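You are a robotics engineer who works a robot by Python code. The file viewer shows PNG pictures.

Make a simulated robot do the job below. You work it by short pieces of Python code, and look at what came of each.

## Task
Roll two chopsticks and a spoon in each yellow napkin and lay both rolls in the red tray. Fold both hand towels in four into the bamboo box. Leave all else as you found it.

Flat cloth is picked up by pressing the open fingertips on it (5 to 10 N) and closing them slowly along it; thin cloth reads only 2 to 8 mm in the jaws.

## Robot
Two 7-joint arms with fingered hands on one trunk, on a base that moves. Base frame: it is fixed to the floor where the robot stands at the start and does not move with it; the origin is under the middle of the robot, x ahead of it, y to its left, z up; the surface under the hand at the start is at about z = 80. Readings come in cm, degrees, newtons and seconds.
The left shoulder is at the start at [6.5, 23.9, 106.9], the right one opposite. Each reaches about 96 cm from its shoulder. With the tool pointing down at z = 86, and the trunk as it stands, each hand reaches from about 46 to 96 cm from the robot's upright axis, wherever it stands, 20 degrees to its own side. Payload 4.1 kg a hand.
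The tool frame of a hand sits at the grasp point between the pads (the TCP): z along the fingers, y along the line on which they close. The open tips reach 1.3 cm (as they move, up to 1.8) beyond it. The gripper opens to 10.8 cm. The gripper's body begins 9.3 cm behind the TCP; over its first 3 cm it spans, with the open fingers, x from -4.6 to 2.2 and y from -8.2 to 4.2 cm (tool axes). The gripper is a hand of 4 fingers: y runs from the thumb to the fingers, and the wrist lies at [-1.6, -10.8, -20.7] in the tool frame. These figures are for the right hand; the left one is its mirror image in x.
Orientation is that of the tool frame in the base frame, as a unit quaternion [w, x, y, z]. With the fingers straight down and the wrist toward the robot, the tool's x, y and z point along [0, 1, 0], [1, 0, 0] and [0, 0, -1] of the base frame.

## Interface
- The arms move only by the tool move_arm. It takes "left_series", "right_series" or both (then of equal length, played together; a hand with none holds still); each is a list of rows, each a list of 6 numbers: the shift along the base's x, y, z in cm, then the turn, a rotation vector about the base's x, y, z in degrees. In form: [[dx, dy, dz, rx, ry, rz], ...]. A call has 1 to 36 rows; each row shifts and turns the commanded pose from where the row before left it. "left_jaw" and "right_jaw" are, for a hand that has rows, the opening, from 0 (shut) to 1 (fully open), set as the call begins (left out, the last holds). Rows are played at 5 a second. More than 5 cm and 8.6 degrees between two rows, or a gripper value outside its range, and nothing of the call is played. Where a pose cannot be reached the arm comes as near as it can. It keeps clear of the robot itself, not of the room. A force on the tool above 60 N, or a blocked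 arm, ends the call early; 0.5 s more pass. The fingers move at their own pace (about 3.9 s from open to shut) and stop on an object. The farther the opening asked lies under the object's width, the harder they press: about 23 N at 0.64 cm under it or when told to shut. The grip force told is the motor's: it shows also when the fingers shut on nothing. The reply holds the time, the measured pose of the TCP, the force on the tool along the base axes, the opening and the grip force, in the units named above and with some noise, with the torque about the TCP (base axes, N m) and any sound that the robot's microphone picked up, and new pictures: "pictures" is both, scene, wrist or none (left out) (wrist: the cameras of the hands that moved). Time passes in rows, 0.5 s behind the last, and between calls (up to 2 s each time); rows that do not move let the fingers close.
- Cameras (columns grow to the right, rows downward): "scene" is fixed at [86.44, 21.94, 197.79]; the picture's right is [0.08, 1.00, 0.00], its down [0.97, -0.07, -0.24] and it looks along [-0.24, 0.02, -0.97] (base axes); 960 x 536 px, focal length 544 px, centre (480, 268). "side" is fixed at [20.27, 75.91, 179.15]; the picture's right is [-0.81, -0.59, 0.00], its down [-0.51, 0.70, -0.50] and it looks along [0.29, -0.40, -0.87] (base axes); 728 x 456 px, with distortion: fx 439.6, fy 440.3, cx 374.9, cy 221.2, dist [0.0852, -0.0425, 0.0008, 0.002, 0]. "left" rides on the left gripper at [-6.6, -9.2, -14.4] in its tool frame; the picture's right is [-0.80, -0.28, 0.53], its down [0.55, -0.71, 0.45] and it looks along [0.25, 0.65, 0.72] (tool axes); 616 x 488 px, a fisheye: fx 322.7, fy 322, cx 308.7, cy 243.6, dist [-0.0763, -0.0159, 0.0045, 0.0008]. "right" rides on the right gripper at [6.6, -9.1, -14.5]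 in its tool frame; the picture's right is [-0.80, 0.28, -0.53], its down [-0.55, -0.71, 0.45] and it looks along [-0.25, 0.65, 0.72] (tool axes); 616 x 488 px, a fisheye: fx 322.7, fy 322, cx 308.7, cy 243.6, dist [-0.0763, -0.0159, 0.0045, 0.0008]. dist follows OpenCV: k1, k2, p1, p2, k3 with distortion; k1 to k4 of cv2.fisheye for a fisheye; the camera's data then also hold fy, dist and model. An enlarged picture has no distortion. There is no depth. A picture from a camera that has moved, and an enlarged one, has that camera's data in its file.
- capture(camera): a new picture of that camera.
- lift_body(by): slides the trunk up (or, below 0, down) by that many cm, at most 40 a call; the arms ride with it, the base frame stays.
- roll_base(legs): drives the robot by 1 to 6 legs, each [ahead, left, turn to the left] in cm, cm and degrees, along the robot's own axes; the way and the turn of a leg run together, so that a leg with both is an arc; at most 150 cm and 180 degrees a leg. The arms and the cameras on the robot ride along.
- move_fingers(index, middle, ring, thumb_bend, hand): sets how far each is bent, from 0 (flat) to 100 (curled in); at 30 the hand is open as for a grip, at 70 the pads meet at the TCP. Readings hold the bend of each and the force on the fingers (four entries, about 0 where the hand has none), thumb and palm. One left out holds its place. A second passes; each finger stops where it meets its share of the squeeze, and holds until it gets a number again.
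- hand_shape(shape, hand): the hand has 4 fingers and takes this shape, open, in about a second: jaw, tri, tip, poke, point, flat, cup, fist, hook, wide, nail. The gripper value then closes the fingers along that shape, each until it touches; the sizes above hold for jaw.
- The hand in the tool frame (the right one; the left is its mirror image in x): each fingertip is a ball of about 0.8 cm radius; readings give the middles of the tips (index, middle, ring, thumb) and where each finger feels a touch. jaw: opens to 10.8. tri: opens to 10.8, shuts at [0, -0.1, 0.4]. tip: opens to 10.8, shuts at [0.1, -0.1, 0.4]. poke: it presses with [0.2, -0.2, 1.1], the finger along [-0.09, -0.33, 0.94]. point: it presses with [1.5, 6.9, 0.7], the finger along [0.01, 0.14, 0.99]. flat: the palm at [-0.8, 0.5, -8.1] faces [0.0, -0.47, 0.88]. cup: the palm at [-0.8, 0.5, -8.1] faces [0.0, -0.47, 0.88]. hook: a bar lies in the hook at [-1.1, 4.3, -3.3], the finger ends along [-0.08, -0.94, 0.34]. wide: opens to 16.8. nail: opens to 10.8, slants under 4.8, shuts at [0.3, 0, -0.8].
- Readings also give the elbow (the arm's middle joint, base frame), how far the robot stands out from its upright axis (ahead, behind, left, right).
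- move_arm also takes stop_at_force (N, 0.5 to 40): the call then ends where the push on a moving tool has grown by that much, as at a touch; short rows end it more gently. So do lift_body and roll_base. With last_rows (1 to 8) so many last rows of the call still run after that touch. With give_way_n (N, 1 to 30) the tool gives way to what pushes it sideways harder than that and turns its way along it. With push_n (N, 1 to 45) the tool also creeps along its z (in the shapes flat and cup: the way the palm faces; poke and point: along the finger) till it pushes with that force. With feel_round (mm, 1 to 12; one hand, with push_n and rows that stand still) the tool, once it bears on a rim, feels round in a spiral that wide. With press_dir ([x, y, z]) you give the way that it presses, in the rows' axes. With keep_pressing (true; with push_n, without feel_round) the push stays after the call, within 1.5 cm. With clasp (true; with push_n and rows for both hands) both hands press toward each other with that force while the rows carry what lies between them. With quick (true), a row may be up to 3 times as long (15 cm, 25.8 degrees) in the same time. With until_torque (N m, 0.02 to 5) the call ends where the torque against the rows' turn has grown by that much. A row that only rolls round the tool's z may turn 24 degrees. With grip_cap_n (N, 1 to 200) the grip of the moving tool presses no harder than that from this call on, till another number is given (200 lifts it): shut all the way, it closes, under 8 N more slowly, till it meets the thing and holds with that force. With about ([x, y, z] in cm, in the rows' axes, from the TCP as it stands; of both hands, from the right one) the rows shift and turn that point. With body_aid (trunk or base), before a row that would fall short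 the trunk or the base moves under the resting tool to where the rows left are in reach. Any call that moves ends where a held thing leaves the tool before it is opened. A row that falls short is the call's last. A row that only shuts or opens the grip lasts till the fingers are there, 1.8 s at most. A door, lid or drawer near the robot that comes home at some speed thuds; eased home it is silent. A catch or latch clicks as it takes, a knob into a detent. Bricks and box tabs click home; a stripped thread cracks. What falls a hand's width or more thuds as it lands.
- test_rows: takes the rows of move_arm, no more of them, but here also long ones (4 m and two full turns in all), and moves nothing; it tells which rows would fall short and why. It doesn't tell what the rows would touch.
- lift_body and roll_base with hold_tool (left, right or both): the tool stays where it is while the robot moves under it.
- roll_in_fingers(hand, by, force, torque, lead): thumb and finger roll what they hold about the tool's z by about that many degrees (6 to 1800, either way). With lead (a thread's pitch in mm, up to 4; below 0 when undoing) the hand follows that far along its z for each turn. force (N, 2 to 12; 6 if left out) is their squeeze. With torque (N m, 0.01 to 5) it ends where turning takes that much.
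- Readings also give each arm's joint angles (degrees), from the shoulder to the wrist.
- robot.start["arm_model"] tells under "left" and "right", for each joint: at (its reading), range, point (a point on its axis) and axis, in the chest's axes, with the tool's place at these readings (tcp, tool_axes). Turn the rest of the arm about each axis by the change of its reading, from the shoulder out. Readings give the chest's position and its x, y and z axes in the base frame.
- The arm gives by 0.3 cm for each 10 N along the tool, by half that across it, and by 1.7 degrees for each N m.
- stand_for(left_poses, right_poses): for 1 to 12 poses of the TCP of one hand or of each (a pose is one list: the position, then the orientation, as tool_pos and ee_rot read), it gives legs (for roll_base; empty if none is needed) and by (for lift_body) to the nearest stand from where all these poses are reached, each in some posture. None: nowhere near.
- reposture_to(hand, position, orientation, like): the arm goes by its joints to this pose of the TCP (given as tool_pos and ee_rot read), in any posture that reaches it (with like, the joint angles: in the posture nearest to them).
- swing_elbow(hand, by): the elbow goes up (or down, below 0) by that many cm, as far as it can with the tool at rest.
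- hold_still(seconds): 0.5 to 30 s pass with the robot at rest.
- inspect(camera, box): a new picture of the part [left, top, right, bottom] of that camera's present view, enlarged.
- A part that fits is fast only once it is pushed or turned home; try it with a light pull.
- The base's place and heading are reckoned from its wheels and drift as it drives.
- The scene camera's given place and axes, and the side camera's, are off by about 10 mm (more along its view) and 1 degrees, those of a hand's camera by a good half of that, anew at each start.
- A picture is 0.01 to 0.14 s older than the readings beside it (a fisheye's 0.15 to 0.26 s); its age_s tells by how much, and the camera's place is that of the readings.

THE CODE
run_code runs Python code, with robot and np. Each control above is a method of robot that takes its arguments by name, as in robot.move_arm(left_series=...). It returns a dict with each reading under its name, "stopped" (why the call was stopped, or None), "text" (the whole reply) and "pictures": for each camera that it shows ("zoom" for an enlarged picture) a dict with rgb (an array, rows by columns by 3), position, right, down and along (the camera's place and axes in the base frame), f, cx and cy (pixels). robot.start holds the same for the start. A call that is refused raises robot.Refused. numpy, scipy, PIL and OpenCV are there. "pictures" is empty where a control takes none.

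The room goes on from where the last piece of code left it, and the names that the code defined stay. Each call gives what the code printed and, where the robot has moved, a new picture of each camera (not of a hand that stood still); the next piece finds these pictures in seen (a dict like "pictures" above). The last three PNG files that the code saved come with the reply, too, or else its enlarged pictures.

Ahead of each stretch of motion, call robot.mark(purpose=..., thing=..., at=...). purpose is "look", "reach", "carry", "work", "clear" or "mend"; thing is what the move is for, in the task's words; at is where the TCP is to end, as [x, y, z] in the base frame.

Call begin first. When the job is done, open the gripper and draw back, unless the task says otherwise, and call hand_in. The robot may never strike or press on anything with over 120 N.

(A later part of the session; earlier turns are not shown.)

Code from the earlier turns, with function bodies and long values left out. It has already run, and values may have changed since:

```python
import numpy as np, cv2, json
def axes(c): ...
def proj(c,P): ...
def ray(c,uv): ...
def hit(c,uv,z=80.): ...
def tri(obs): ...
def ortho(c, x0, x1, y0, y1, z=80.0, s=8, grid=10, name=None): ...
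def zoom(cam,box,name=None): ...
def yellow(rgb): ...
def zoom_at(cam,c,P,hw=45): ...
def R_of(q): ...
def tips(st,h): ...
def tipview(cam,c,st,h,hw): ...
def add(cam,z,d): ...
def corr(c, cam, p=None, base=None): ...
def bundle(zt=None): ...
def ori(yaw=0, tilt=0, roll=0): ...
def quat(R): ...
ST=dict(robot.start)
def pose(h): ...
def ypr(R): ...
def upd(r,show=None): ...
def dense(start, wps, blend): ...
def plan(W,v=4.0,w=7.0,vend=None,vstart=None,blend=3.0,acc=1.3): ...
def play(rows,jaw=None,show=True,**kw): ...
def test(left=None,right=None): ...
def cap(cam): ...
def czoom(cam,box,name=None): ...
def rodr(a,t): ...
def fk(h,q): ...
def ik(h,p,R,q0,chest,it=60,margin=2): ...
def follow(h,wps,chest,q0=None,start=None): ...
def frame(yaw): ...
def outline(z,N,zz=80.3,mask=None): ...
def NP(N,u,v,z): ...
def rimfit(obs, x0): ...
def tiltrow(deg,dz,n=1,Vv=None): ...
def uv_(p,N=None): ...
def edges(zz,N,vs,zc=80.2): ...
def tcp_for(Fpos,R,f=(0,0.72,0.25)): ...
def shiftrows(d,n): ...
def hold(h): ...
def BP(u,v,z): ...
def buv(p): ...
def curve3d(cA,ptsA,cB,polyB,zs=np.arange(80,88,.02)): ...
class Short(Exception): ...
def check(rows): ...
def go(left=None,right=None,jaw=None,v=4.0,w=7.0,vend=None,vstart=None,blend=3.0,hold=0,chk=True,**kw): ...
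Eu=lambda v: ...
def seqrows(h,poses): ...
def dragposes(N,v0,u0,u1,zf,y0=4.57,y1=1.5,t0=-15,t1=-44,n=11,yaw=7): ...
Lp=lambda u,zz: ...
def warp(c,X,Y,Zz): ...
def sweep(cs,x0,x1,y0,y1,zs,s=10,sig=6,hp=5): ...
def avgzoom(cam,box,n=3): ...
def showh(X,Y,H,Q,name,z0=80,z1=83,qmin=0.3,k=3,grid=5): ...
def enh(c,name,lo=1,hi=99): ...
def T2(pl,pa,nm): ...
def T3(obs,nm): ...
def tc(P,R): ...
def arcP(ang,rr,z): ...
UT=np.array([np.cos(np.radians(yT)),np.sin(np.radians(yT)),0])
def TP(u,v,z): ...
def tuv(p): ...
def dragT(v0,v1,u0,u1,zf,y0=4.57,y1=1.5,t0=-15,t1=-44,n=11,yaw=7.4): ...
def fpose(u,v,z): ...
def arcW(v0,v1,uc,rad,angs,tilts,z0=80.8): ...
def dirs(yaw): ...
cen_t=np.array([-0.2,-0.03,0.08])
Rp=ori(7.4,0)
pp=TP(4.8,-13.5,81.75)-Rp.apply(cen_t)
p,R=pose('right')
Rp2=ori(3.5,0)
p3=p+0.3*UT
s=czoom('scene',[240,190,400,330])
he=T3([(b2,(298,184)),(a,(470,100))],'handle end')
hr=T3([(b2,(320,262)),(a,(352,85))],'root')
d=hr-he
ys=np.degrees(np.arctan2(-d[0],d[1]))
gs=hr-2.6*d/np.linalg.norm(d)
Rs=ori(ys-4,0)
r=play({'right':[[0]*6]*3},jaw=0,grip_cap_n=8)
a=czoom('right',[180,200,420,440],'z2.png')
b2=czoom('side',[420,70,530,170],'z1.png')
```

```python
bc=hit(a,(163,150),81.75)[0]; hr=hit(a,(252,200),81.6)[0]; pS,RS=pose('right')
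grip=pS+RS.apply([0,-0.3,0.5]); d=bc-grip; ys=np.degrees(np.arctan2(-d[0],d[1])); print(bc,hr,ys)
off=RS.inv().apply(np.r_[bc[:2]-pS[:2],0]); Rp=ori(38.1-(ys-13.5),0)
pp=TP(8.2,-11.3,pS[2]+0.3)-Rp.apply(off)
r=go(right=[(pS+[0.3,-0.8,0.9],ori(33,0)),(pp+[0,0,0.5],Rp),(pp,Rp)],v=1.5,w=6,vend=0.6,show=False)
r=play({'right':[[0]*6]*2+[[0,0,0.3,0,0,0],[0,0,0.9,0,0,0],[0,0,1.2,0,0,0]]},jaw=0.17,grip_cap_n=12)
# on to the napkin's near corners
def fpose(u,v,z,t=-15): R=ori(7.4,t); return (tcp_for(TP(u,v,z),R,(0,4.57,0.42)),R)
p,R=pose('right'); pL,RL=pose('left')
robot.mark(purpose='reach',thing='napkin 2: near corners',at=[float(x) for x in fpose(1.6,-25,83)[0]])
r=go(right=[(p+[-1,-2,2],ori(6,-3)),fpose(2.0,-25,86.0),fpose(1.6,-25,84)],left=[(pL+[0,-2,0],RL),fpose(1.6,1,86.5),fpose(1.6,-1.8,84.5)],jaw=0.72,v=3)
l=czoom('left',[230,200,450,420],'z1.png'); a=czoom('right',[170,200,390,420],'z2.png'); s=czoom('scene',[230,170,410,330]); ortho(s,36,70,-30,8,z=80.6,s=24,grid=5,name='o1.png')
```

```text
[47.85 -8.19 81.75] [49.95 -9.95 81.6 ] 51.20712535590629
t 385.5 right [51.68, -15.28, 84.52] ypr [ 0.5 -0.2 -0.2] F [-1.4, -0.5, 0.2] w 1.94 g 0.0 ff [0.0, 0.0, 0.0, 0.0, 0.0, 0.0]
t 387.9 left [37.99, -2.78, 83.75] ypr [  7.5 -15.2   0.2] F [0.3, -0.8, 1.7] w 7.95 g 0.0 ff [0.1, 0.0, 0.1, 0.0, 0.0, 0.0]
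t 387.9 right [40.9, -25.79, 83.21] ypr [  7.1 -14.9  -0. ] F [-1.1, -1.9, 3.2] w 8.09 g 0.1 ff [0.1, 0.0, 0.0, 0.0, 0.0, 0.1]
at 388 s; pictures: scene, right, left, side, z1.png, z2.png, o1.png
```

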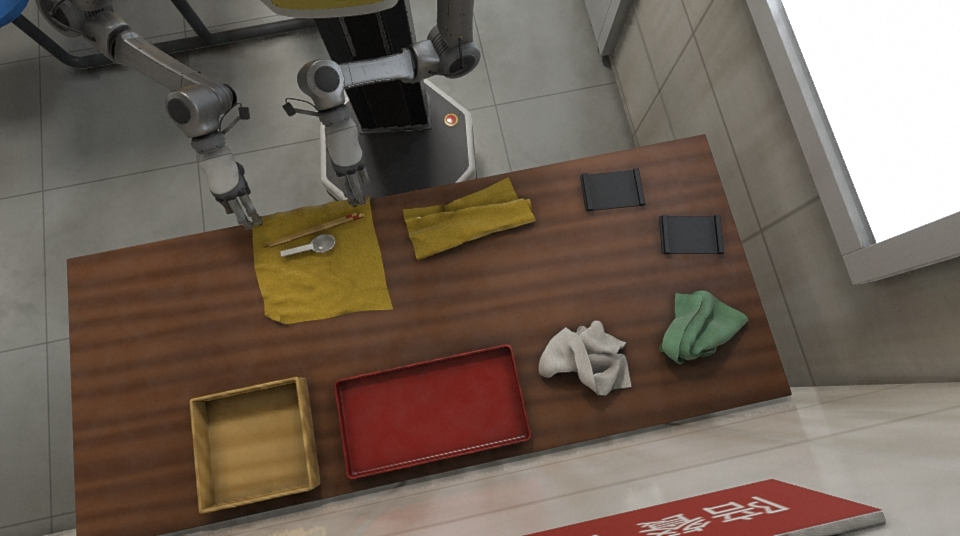

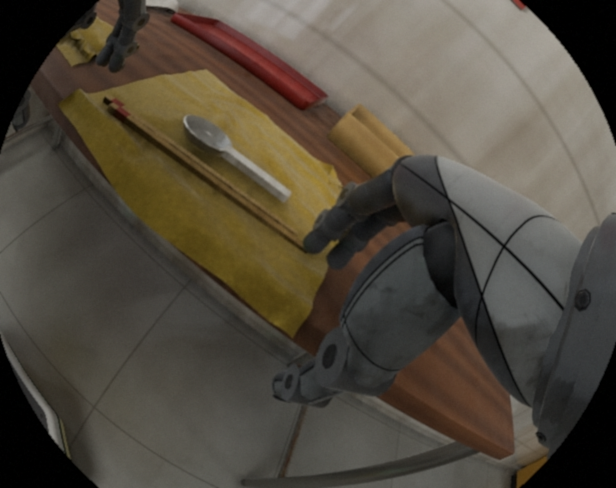

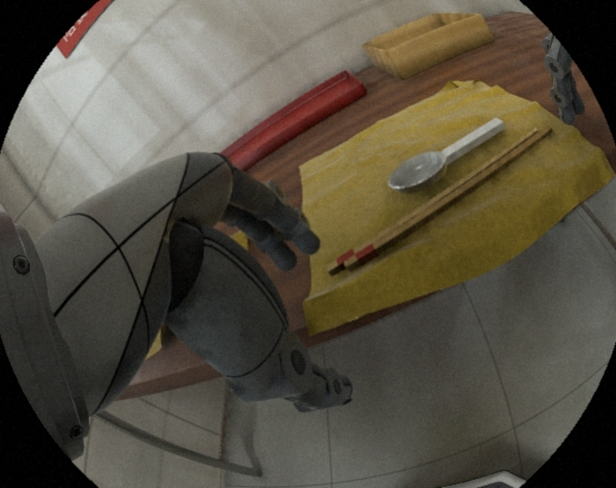

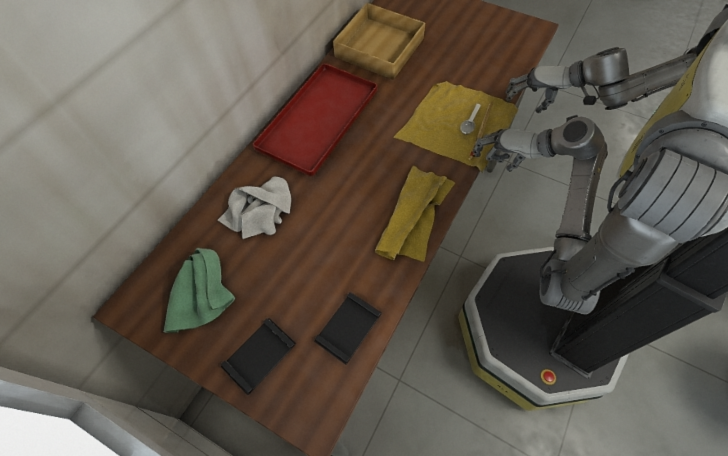

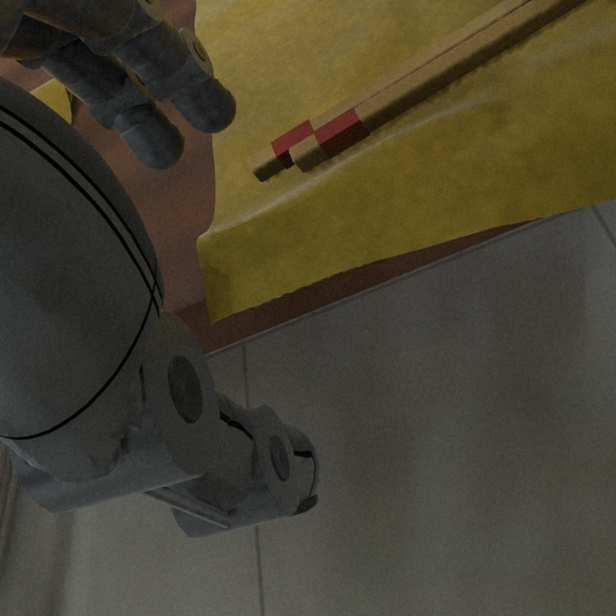

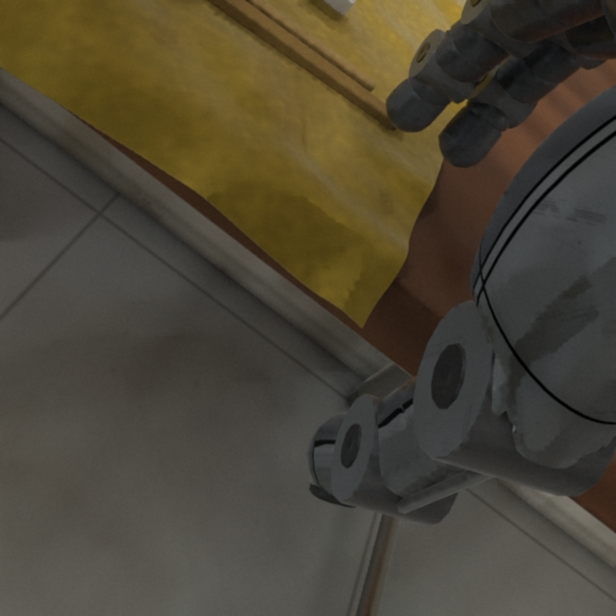

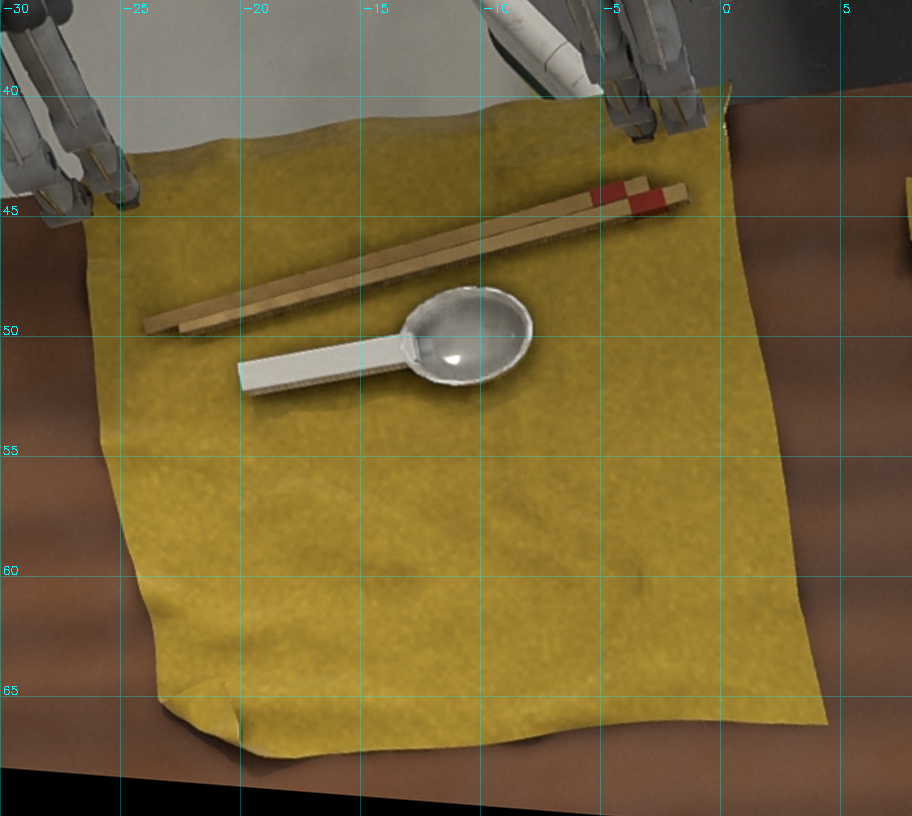

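```python
def fp2(u,v,z,t,y): R=ori(7.4,t); return (tcp_for(TP(u,v,z),R,(0,y,0.42)),R)
vL,vR=-1.7,-25.0
WL=[fp2(0.6,vL,82.6,-42,3.2),fp2(0.35,vL,80.95,-50,2.9)]; WR=[fp2(0.6,vR,82.4,-42,3.2),fp2(0.35,vR,80.95,-50,2.9)]
r=go(left=WL,right=WR,jaw=0.40,v=2.0,w=5,vend=0.5,hold=1)
for h in ('left','right'): print(tuv(tips(ST,h)),tips(ST,h)[:,2].round(2),ST[h+'_joint angles'])
l=czoom('left',[230,200,430,400],'z1.png'); a=czoom('right',[190,200,390,400],'z2.png')
```

```text
t 389.9 left [38.86, -2.2, 79.03] ypr [  7.6 -49.8  -0.3] F [0.7, -1.6, 4.4] w 4.29 g 0.0 ff [0.0, 0.0, 0.1, 0.0, 0.0, 0.0]
t 389.9 right [41.88, -25.29, 79.1] ypr [  7.6 -49.8  -0.3] F [-2.9, -0.8, 2.2] w 4.38 g 0.1 ff [0.0, 0.0, 0.0, 0.0, 0.1, 0.0]
[[ 0.37 -2.52]
 [ 0.2  -0.56]
 [-7.23  0.6 ]
 [-3.55 -2.15]] [81.03 80.91 81.98 76.6 ] [2.2, 9.8, -78.9, 87.2, -82.7, -90.0, 108.0]
[[  0.23 -23.92]
 [  0.4  -25.91]
 [ -6.66 -28.  ]
 [ -3.49 -25.84]] [80.96 81.2  82.58 76.65] [-33.2, 0.9, -2.0, 104.6, -54.2, 23.7, 47.2]
at 390 s; pictures: scene, right, left, side, z1.png, z2.png
```

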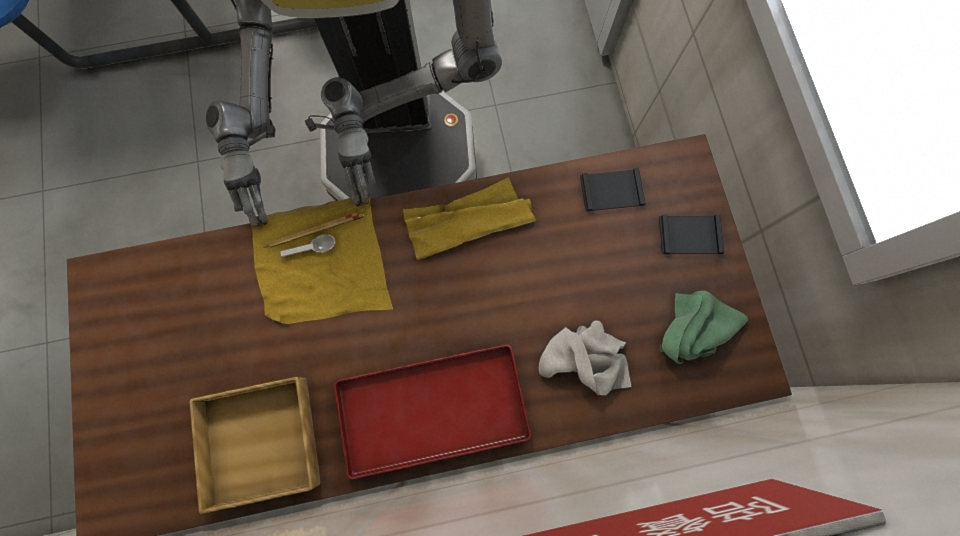

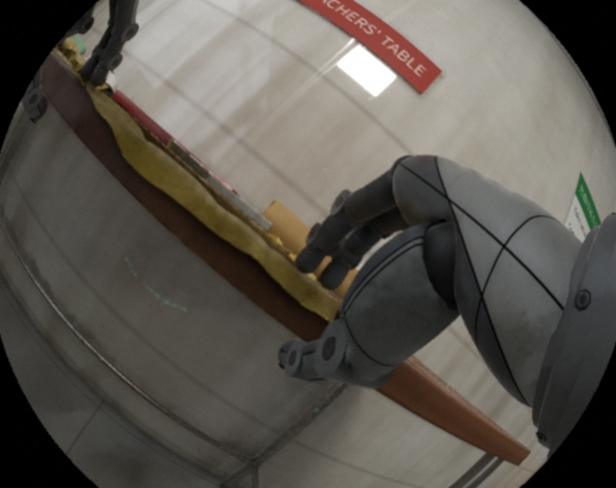

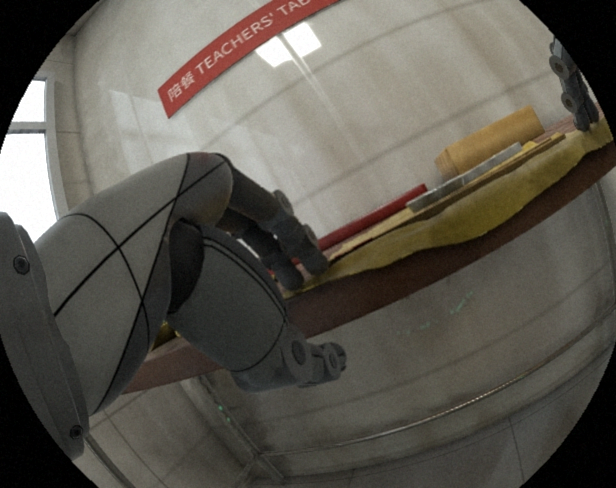

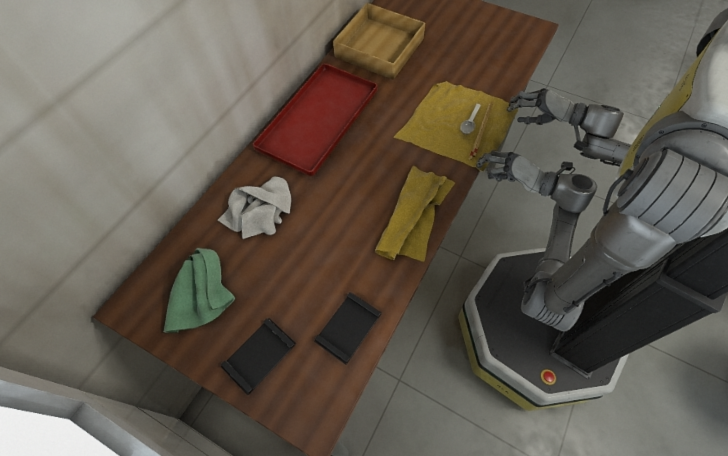

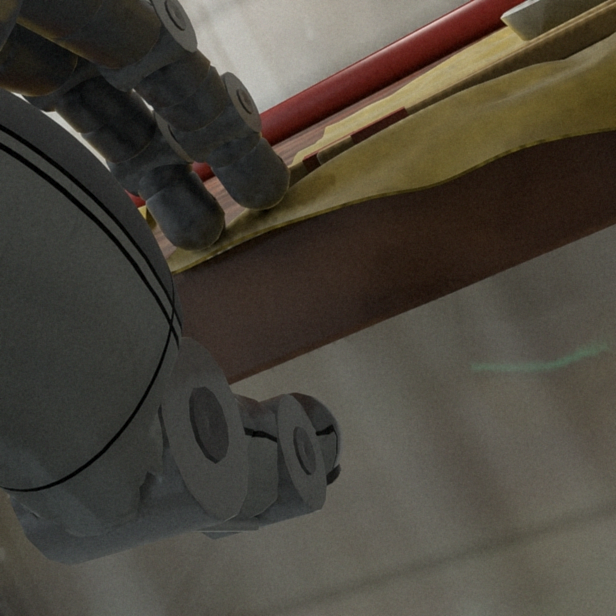

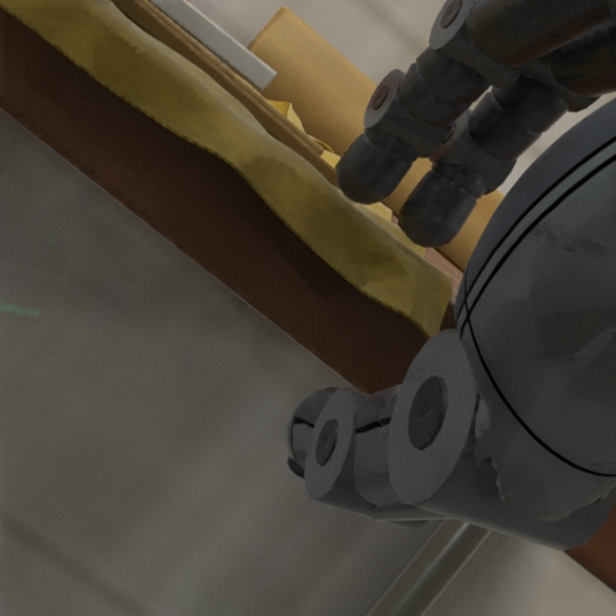

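```python
robot.mark(purpose='work',thing='napkin 2: fold the near edge over the cutlery',at=[float(x) for x in TP(11,-25,83.5)])
ys=[2.9,2.62,2.34,2.06,1.78,1.5]
rows={'left':seqrows('left',[fp2(0.28,vL,80.95,-50+k*0.6,y) for k,y in enumerate(ys)]),'right':seqrows('right',[fp2(0.28,vR,80.92,-50+k*0.4,y) for k,y in enumerate(ys)])}
r=play(rows,jaw=0.145,push_n=5,press_dir=[0,0,-1])
for h in ('left','right'): print(tuv(tips(ST,h)),tips(ST,h)[:,2].round(2))
l=czoom('left',[230,200,430,400],'z1.png'); a=czoom('right',[190,200,390,400],'z2.png')
```

```text
t 391.6 left [39.68, -1.94, 80.11] ypr [  7.5 -47.   -0. ] F [-0.5, -0.7, 2.0] w 1.74 g 0.0 ff [0.0, 0.0, 0.0, 0.0, 0.1, 0.0]
t 391.6 right [42.8, -25.06, 80.04] ypr [  7.1 -48.4   0.5] F [-1.9, -0.8, 5.9] w 1.62 g 5.0 ff [0.2, 1.0, 0.1, 0.1, 0.1, 0.0]
[[ 0.36 -2.58]
 [ 0.11 -0.68]
 [-6.16  0.68]
 [-1.77 -2.01]] [81.06 80.88 83.41 78.83]
[[ 6.000e-02 -2.407e+01]
 [-1.000e-02 -2.596e+01]
 [-5.970e+00 -2.800e+01]
 [-1.260e+00 -2.494e+01]] [80.71 80.75 83.83 79.82]
at 392 s; pictures: scene, right, left, side, z1.png, z2.png
```

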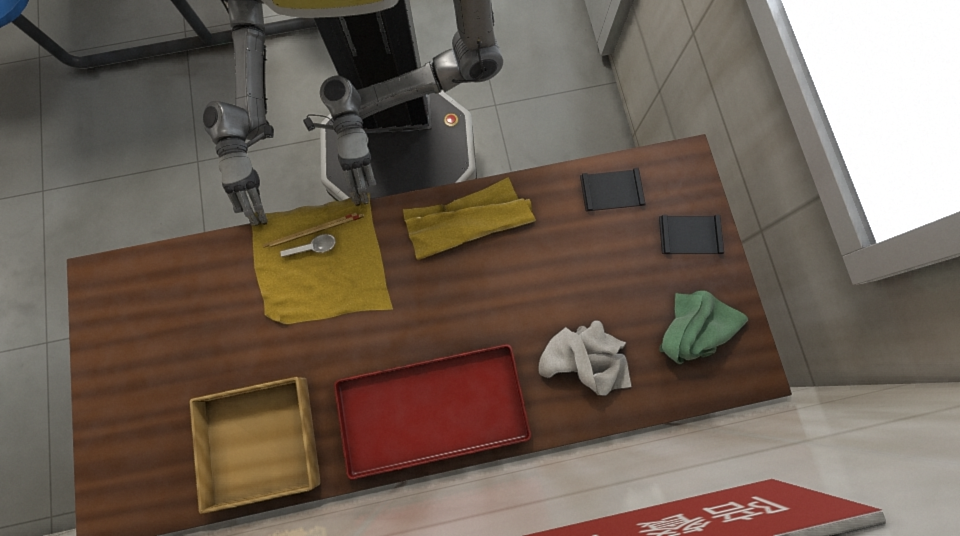

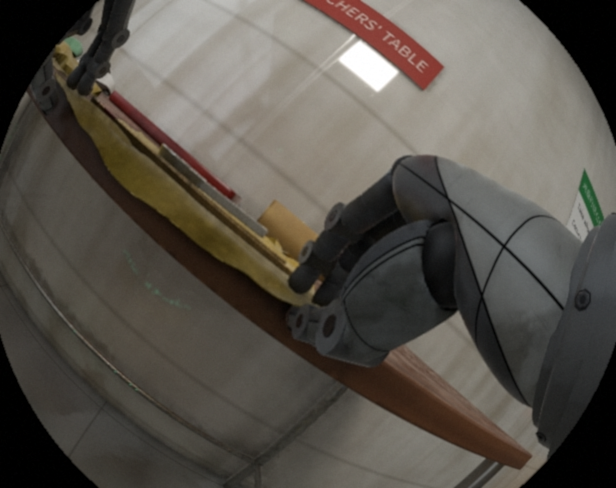

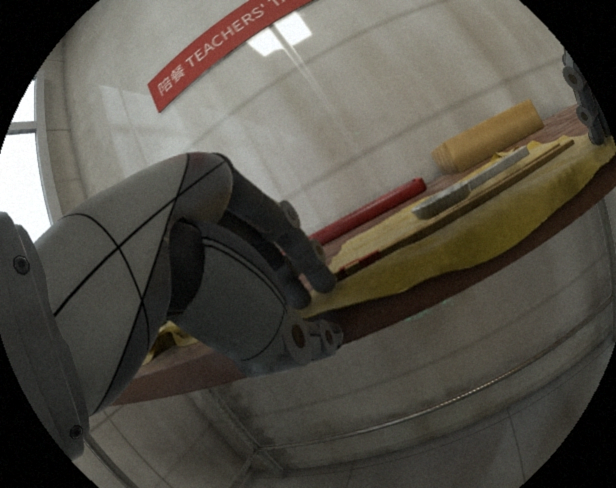

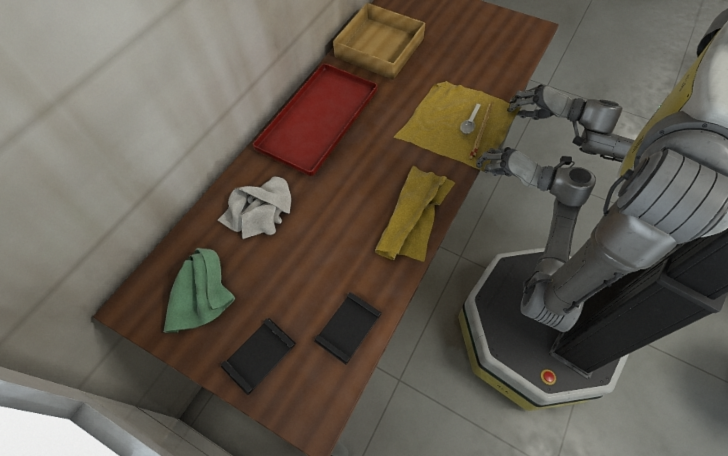

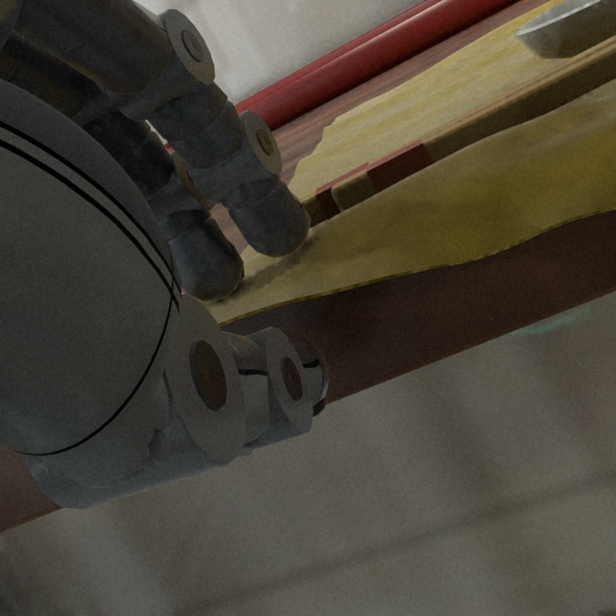

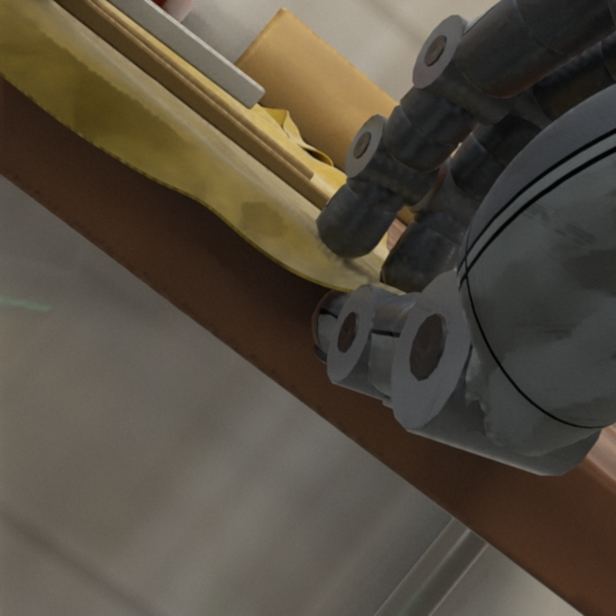

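```python
rows=[[0,0,0,0,0,0]]+[[-0.03,0,0.18,0,0,0]]*4+[[0,0,0,0,0,0]]*1
r=play({'left':rows,'right':rows},jaw=0,grip_cap_n=12)
print(tuv([hold('left'),hold('right')]),hold('left')[2],hold('right')[2])
if r['left_grasp_force']>8 and r['right_grasp_force']>8:
    def foldW(v,uend):
        return [(tc(TP(u,v,z),ori(7.4,t)),ori(7.4,t)) for u,z,t in [(0.7,83.4,-28),(4.8,85.2,8),(uend-1.5,84.4,32),(uend,83.5,45)]]
    r=go(left=foldW(-1.9,10.0),right=foldW(-24.9,10.8),v=2.0,w=7.5,hold=1)
s=czoom('scene',[230,170,410,330]); ortho(s,36,70,-30,8,z=81.2,s=24,grid=5,name='o1.png')
l=czoom('left',[280,200,520,440],'z1.png'); a=czoom('right',[100,200,340,440],'z2.png')
```

```text
t 395.0 left [39.57, -1.98, 80.83] ypr [  7.3 -47.    0. ] F [1.5, -0.6, 2.2] w 0.0 g 10.5 ff [0.0, 0.1, 0.1, 0.0, 0.0, 0.1]
t 395.0 right [42.64, -25.1, 80.59] ypr [  7.4 -48.    0.1] F [-2.8, -1.1, 0.7] w 0.29 g 12.3 ff [0.0, 0.0, 0.0, 0.1, 0.1, 0.0]
[[ -1.14  -1.9 ]
 [ -1.05 -25.22]] 80.26707183182558 80.0275110278893
Traceback (most recent call last):
  File "code121", line 7, in <module>
    r=go(left=foldW(-1.9,10.0),right=foldW(-24.9,10.8),v=2.0,w=7.5,hold=1)
  File "code47", line 17, in go
    if chk: check(rows)
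            ~~~~~^^^^^^
  File "code47", line 13, in check
    if 'short' in t: raise Short(t)
                     ^^^^^^^^^^^^^^
Short: left hand would fall short: row 9, 10, 11, 12, 13 (row 9: the arm would meet the robot's body; short by 0.4 cm and 2.0 degrees; another posture of the arm reaches the last pose; with body_aid the robot looks for a place from which the rows are in reach)
left fingertips at the last pose, as now bent (base frame): [[51.3, -1.6, 82.8], [51.2, 0.6, 83.1], [55.1, 2.7, 89.0], [50.6, -0.7, 83.6]]
right fingertips at the last pose, as now bent (base frame): [[55.0, -22.2, 82.6], [55.3, -24.1, 82.8], [60.1, -25.3, 88.5], [54.5, -23.1, 83.6]]
at 395 s; pictures: scene, right, left, side
```

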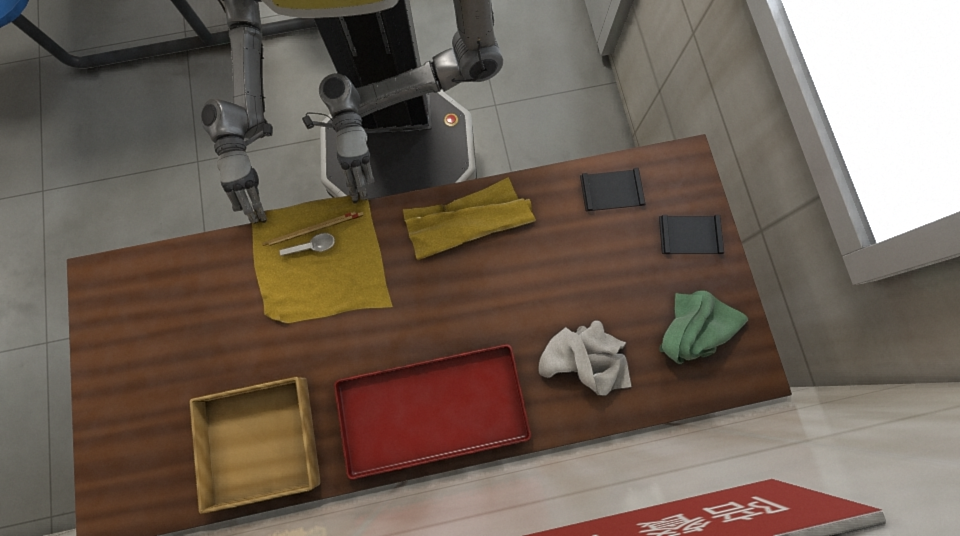

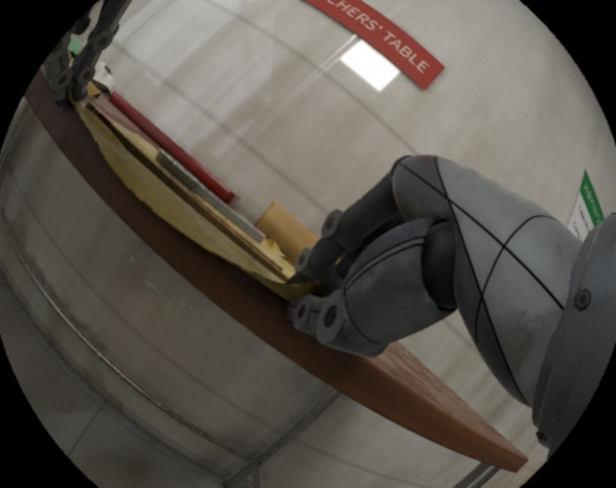

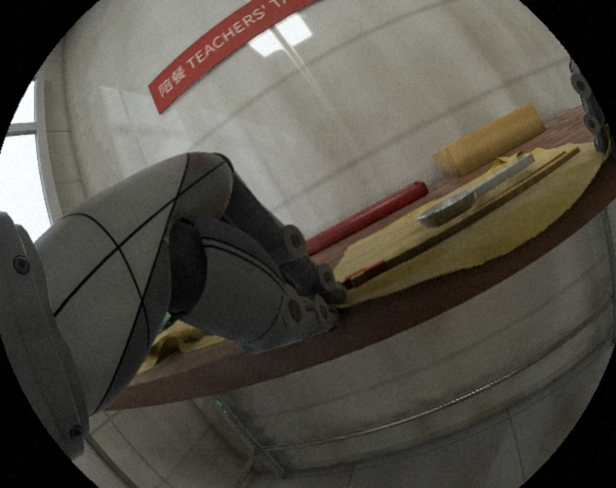

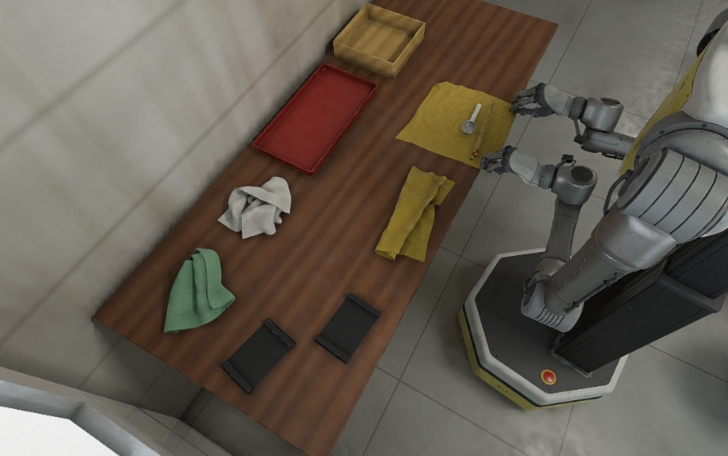

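```python
def foldW(v,uend,yaws=(7.4,)*4,ts=(-28,8,32,45)):
    return [(tc(TP(u,v,z),ori(y,t)),ori(y,t)) for (u,z),y,t in zip([(0.4,83.4),(4.3,85.2),(uend-1.5,84.4),(uend,83.5)],yaws,ts)]
for yaws in [(5,0,-3,-5),(2,-6,-10,-12),(0,-12,-18,-20)]:
    for ts in [(-28,8,32,45),(-30,0,22,35)]:
        rows=plan({'left':foldW(-1.9,9.6,yaws,ts),'right':foldW(-25.0,10.4)},2.0,7.5)
        try: check(rows); print(yaws,ts,'ok')
        except Short as ex: print(yaws,ts,str(ex)[:150])
print(ST['left_joint angles'],ST['left_elbow'])
s=czoom('scene',[230,170,410,330]); ortho(s,36,70,-30,8,z=81.2,s=24,grid=5,name='o1.png')
```

```text
(5, 0, -3, -5) (-28, 8, 32, 45) ok
(5, 0, -3, -5) (-30, 0, 22, 35) ok
(2, -6, -10, -12) (-28, 8, 32, 45) ok
(2, -6, -10, -12) (-30, 0, 22, 35) ok
(0, -12, -18, -20) (-28, 8, 32, 45) ok
(0, -12, -18, -20) (-30, 0, 22, 35) ok
[2.1, 10.2, -77.5, 92.6, -79.8, -88.8, 102.3] [9.1, 27.6, 87.6]
at 395 s; pictures: scene, side, o1.png
```

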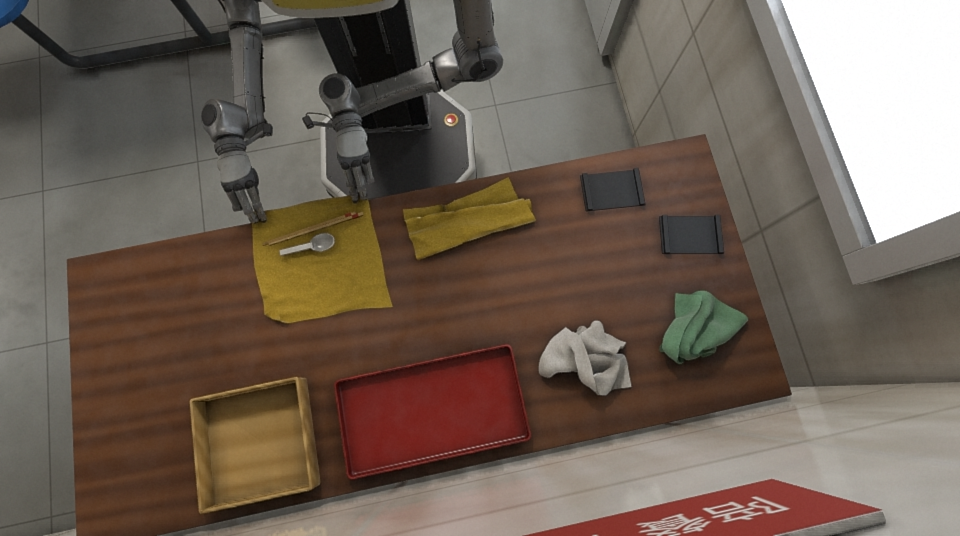

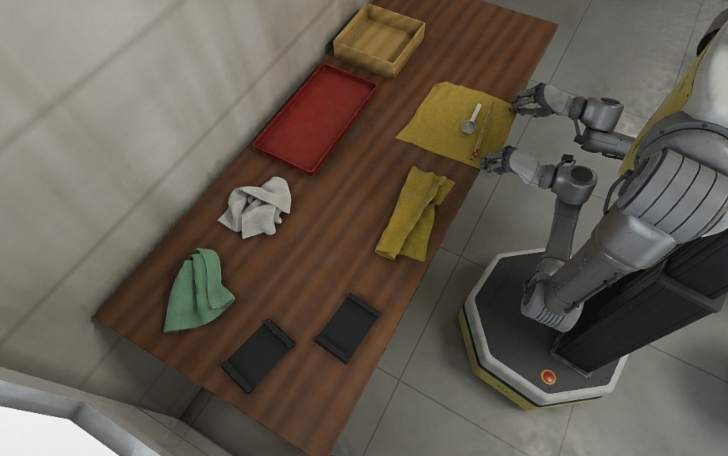

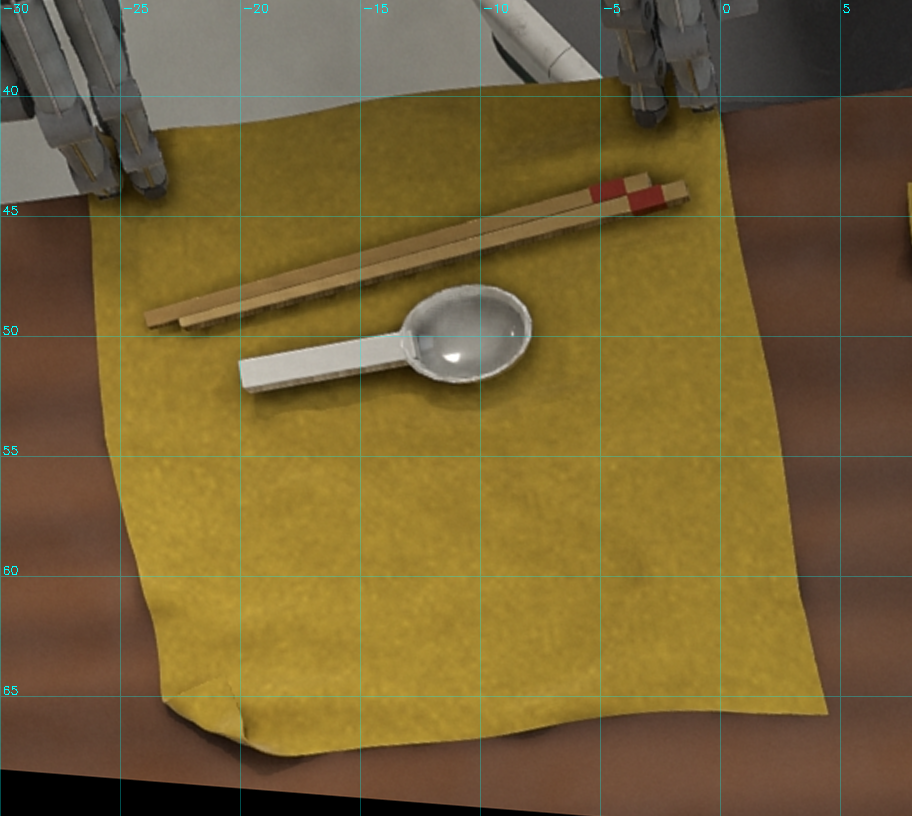

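```python
r=go(left=foldW(-1.9,9.7,(4,-2,-6,-7)),right=foldW(-25.0,10.6),v=2.0,w=7.5,hold=1)
s=czoom('scene',[230,170,410,330]); ortho(s,36,70,-30,8,z=81.2,s=24,grid=5,name='o1.png')
l=czoom('left',[280,200,520,440],'z1.png'); a=czoom('right',[100,200,340,440],'z2.png')
```

```text
t 399.2 left [50.82, -0.67, 83.54] ypr [-7.  44.8  0.2] F [3.0, 1.6, 0.6] w 0.0 g 12.5 ff [0.0, 0.0, 0.0, 0.0, 0.1, 0.1]
t 399.2 right [54.75, -23.34, 83.45] ypr [ 7.7 44.9  0.3] F [-1.2, -2.3, -0.2] w 0.0 g 11.9 ff [0.0, 0.0, 0.0, 0.0, 0.1, 0.0]
at 399 s; pictures: scene, right, left, side, o1.png, z1.png, z2.png
```

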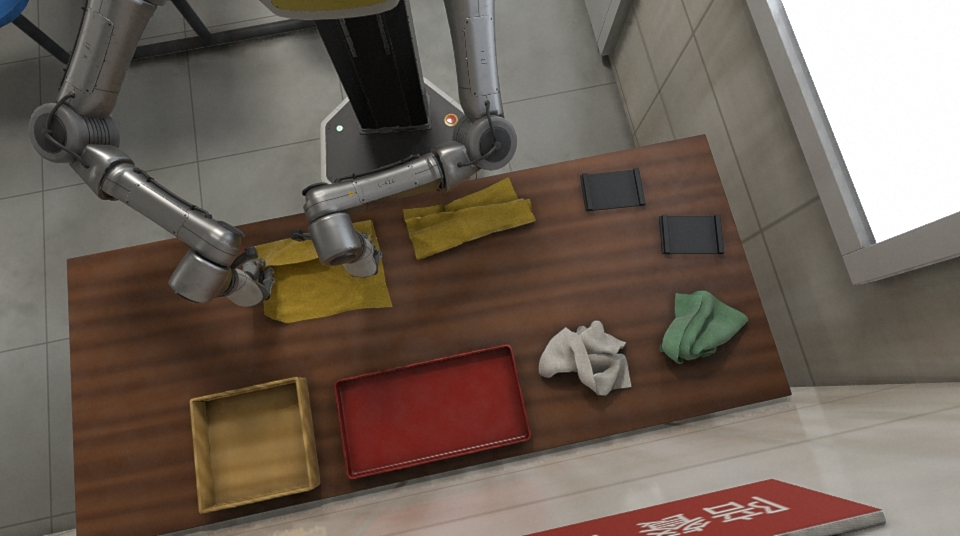

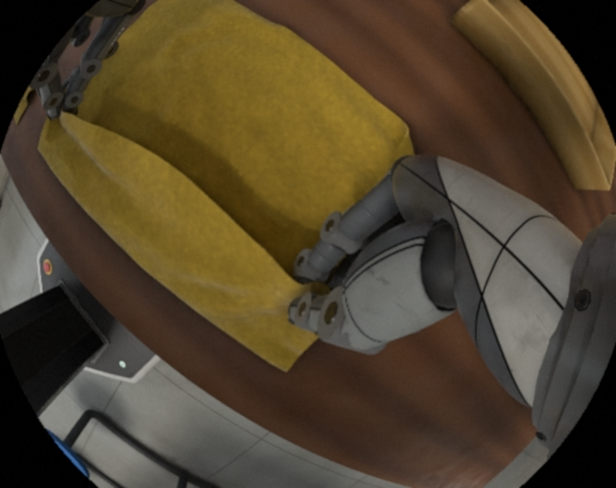

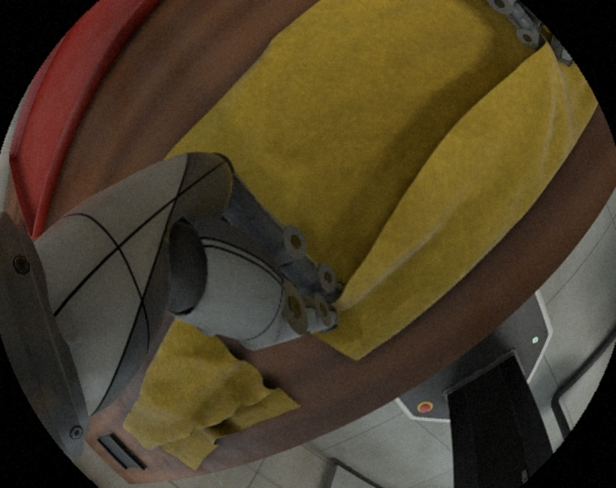

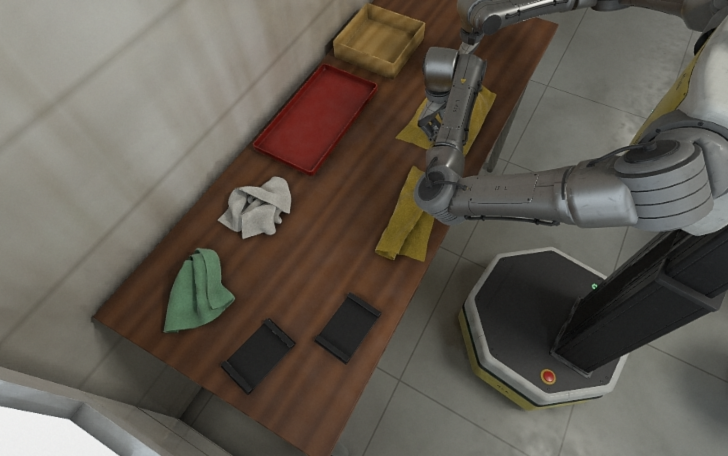

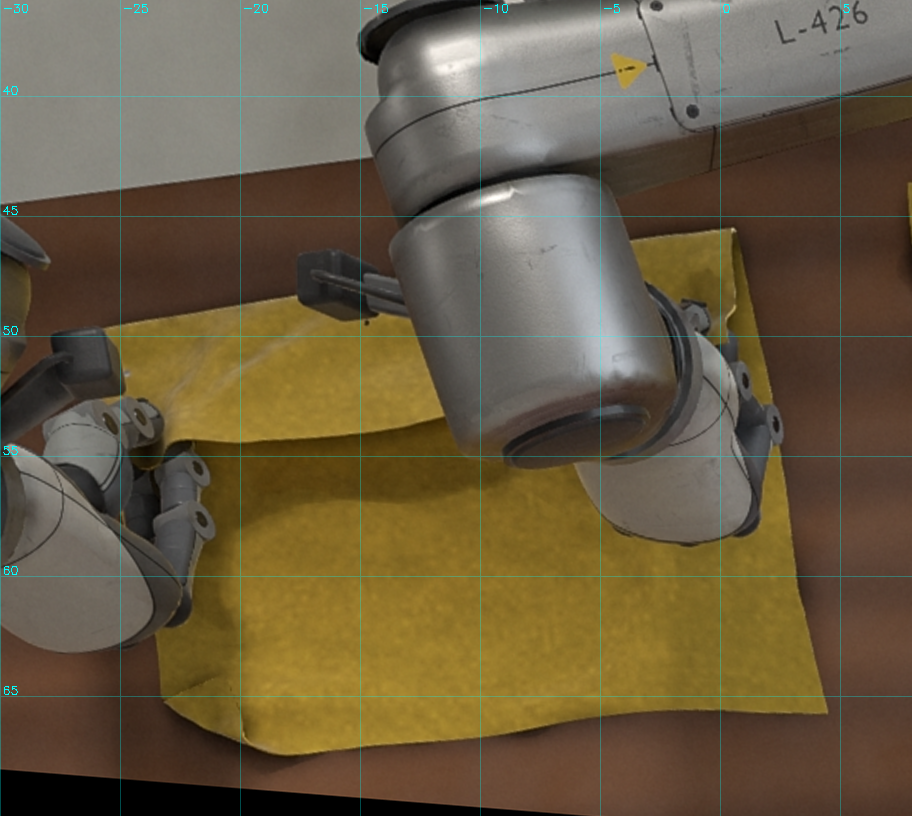

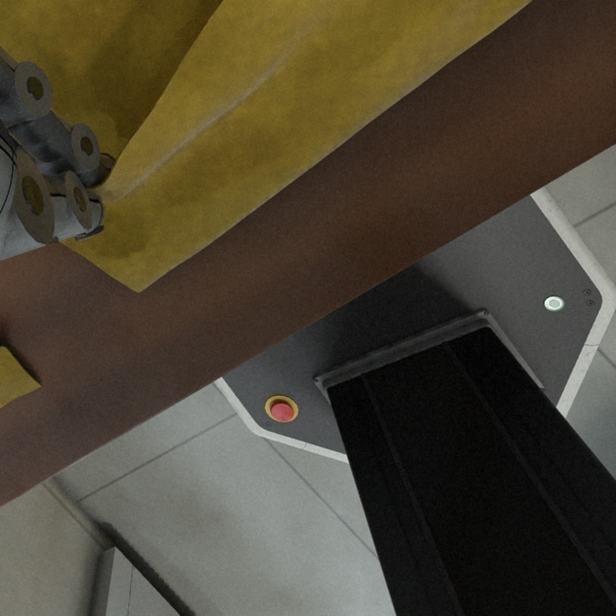

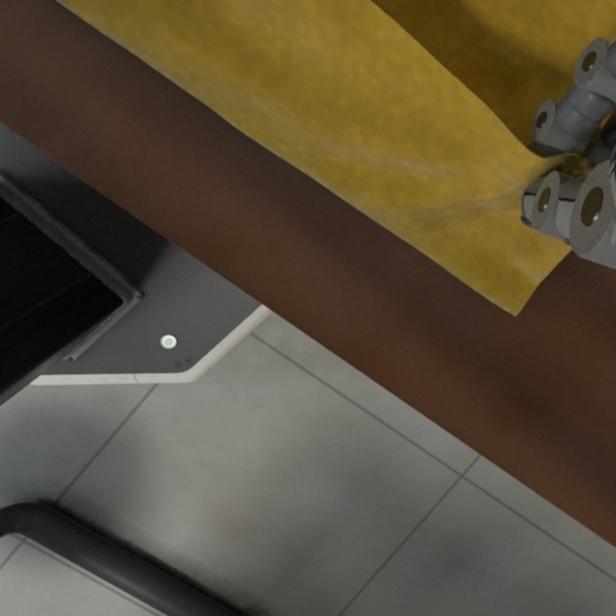

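```python
pL,RL=pose('left'); pR,RR=pose('right')
robot.mark(purpose='clear',thing='napkin 2: near flap',at=[float(x) for x in pR+3*UT+[0,0,3]])
rows=[[0]*6]*2+[[float(x) for x in 0.6*UT+[0,0,0.1]]+[0,0,0]]+[[float(x) for x in 1.0*UT+[0,0,0.4]]+[0,0,0]]*2
r=play({'left':rows,'right':rows},jaw=0.13,show=False)
pL,RL=pose('left'); pR,RR=pose('right')
gL=TP(20.75,-0.9,83.2); gR=np.array([66.0,-21.5,85.0])
robot.mark(purpose='reach',thing='napkin 2: far corners',at=[float(x) for x in gR])
r=go(left=[(pL+3*UT+[0,0,2.5],ori(-2,28)),(gL,ori(7.4,0))],right=[(pR+3*UT+[0,0,2.5],ori(0,28)),(gR,ori(-22,0))],jaw={'left':0.6,'right':0.38},v=3,w=7.5,hold=1)
s=czoom('scene',[230,170,410,330]); ortho(s,36,70,-30,8,z=80.8,s=24,grid=5,name='o1.png')
a=czoom('right',[220,230,380,390],'z2.png'); b2=czoom('side',[410,65,470,115],'z1.png')
```

```text
t 404.0 left [61.16, 1.78, 83.19] ypr [ 7.4  0.3 -0.2] F [1.3, -2.4, 0.3] w 6.29 g 0.0 ff [0.1, 0.1, 0.0, 0.0, 0.0, 0.0]
t 404.0 right [66.0, -21.45, 84.99] ypr [-22.1   0.1   0.1] F [-1.1, -1.7, 1.1] w 3.74 g 0.0 ff [0.0, 0.0, 0.1, 0.0, 0.0, 0.0]
at 404 s; pictures: scene, right, left, side, o1.png, z2.png, z1.png
```

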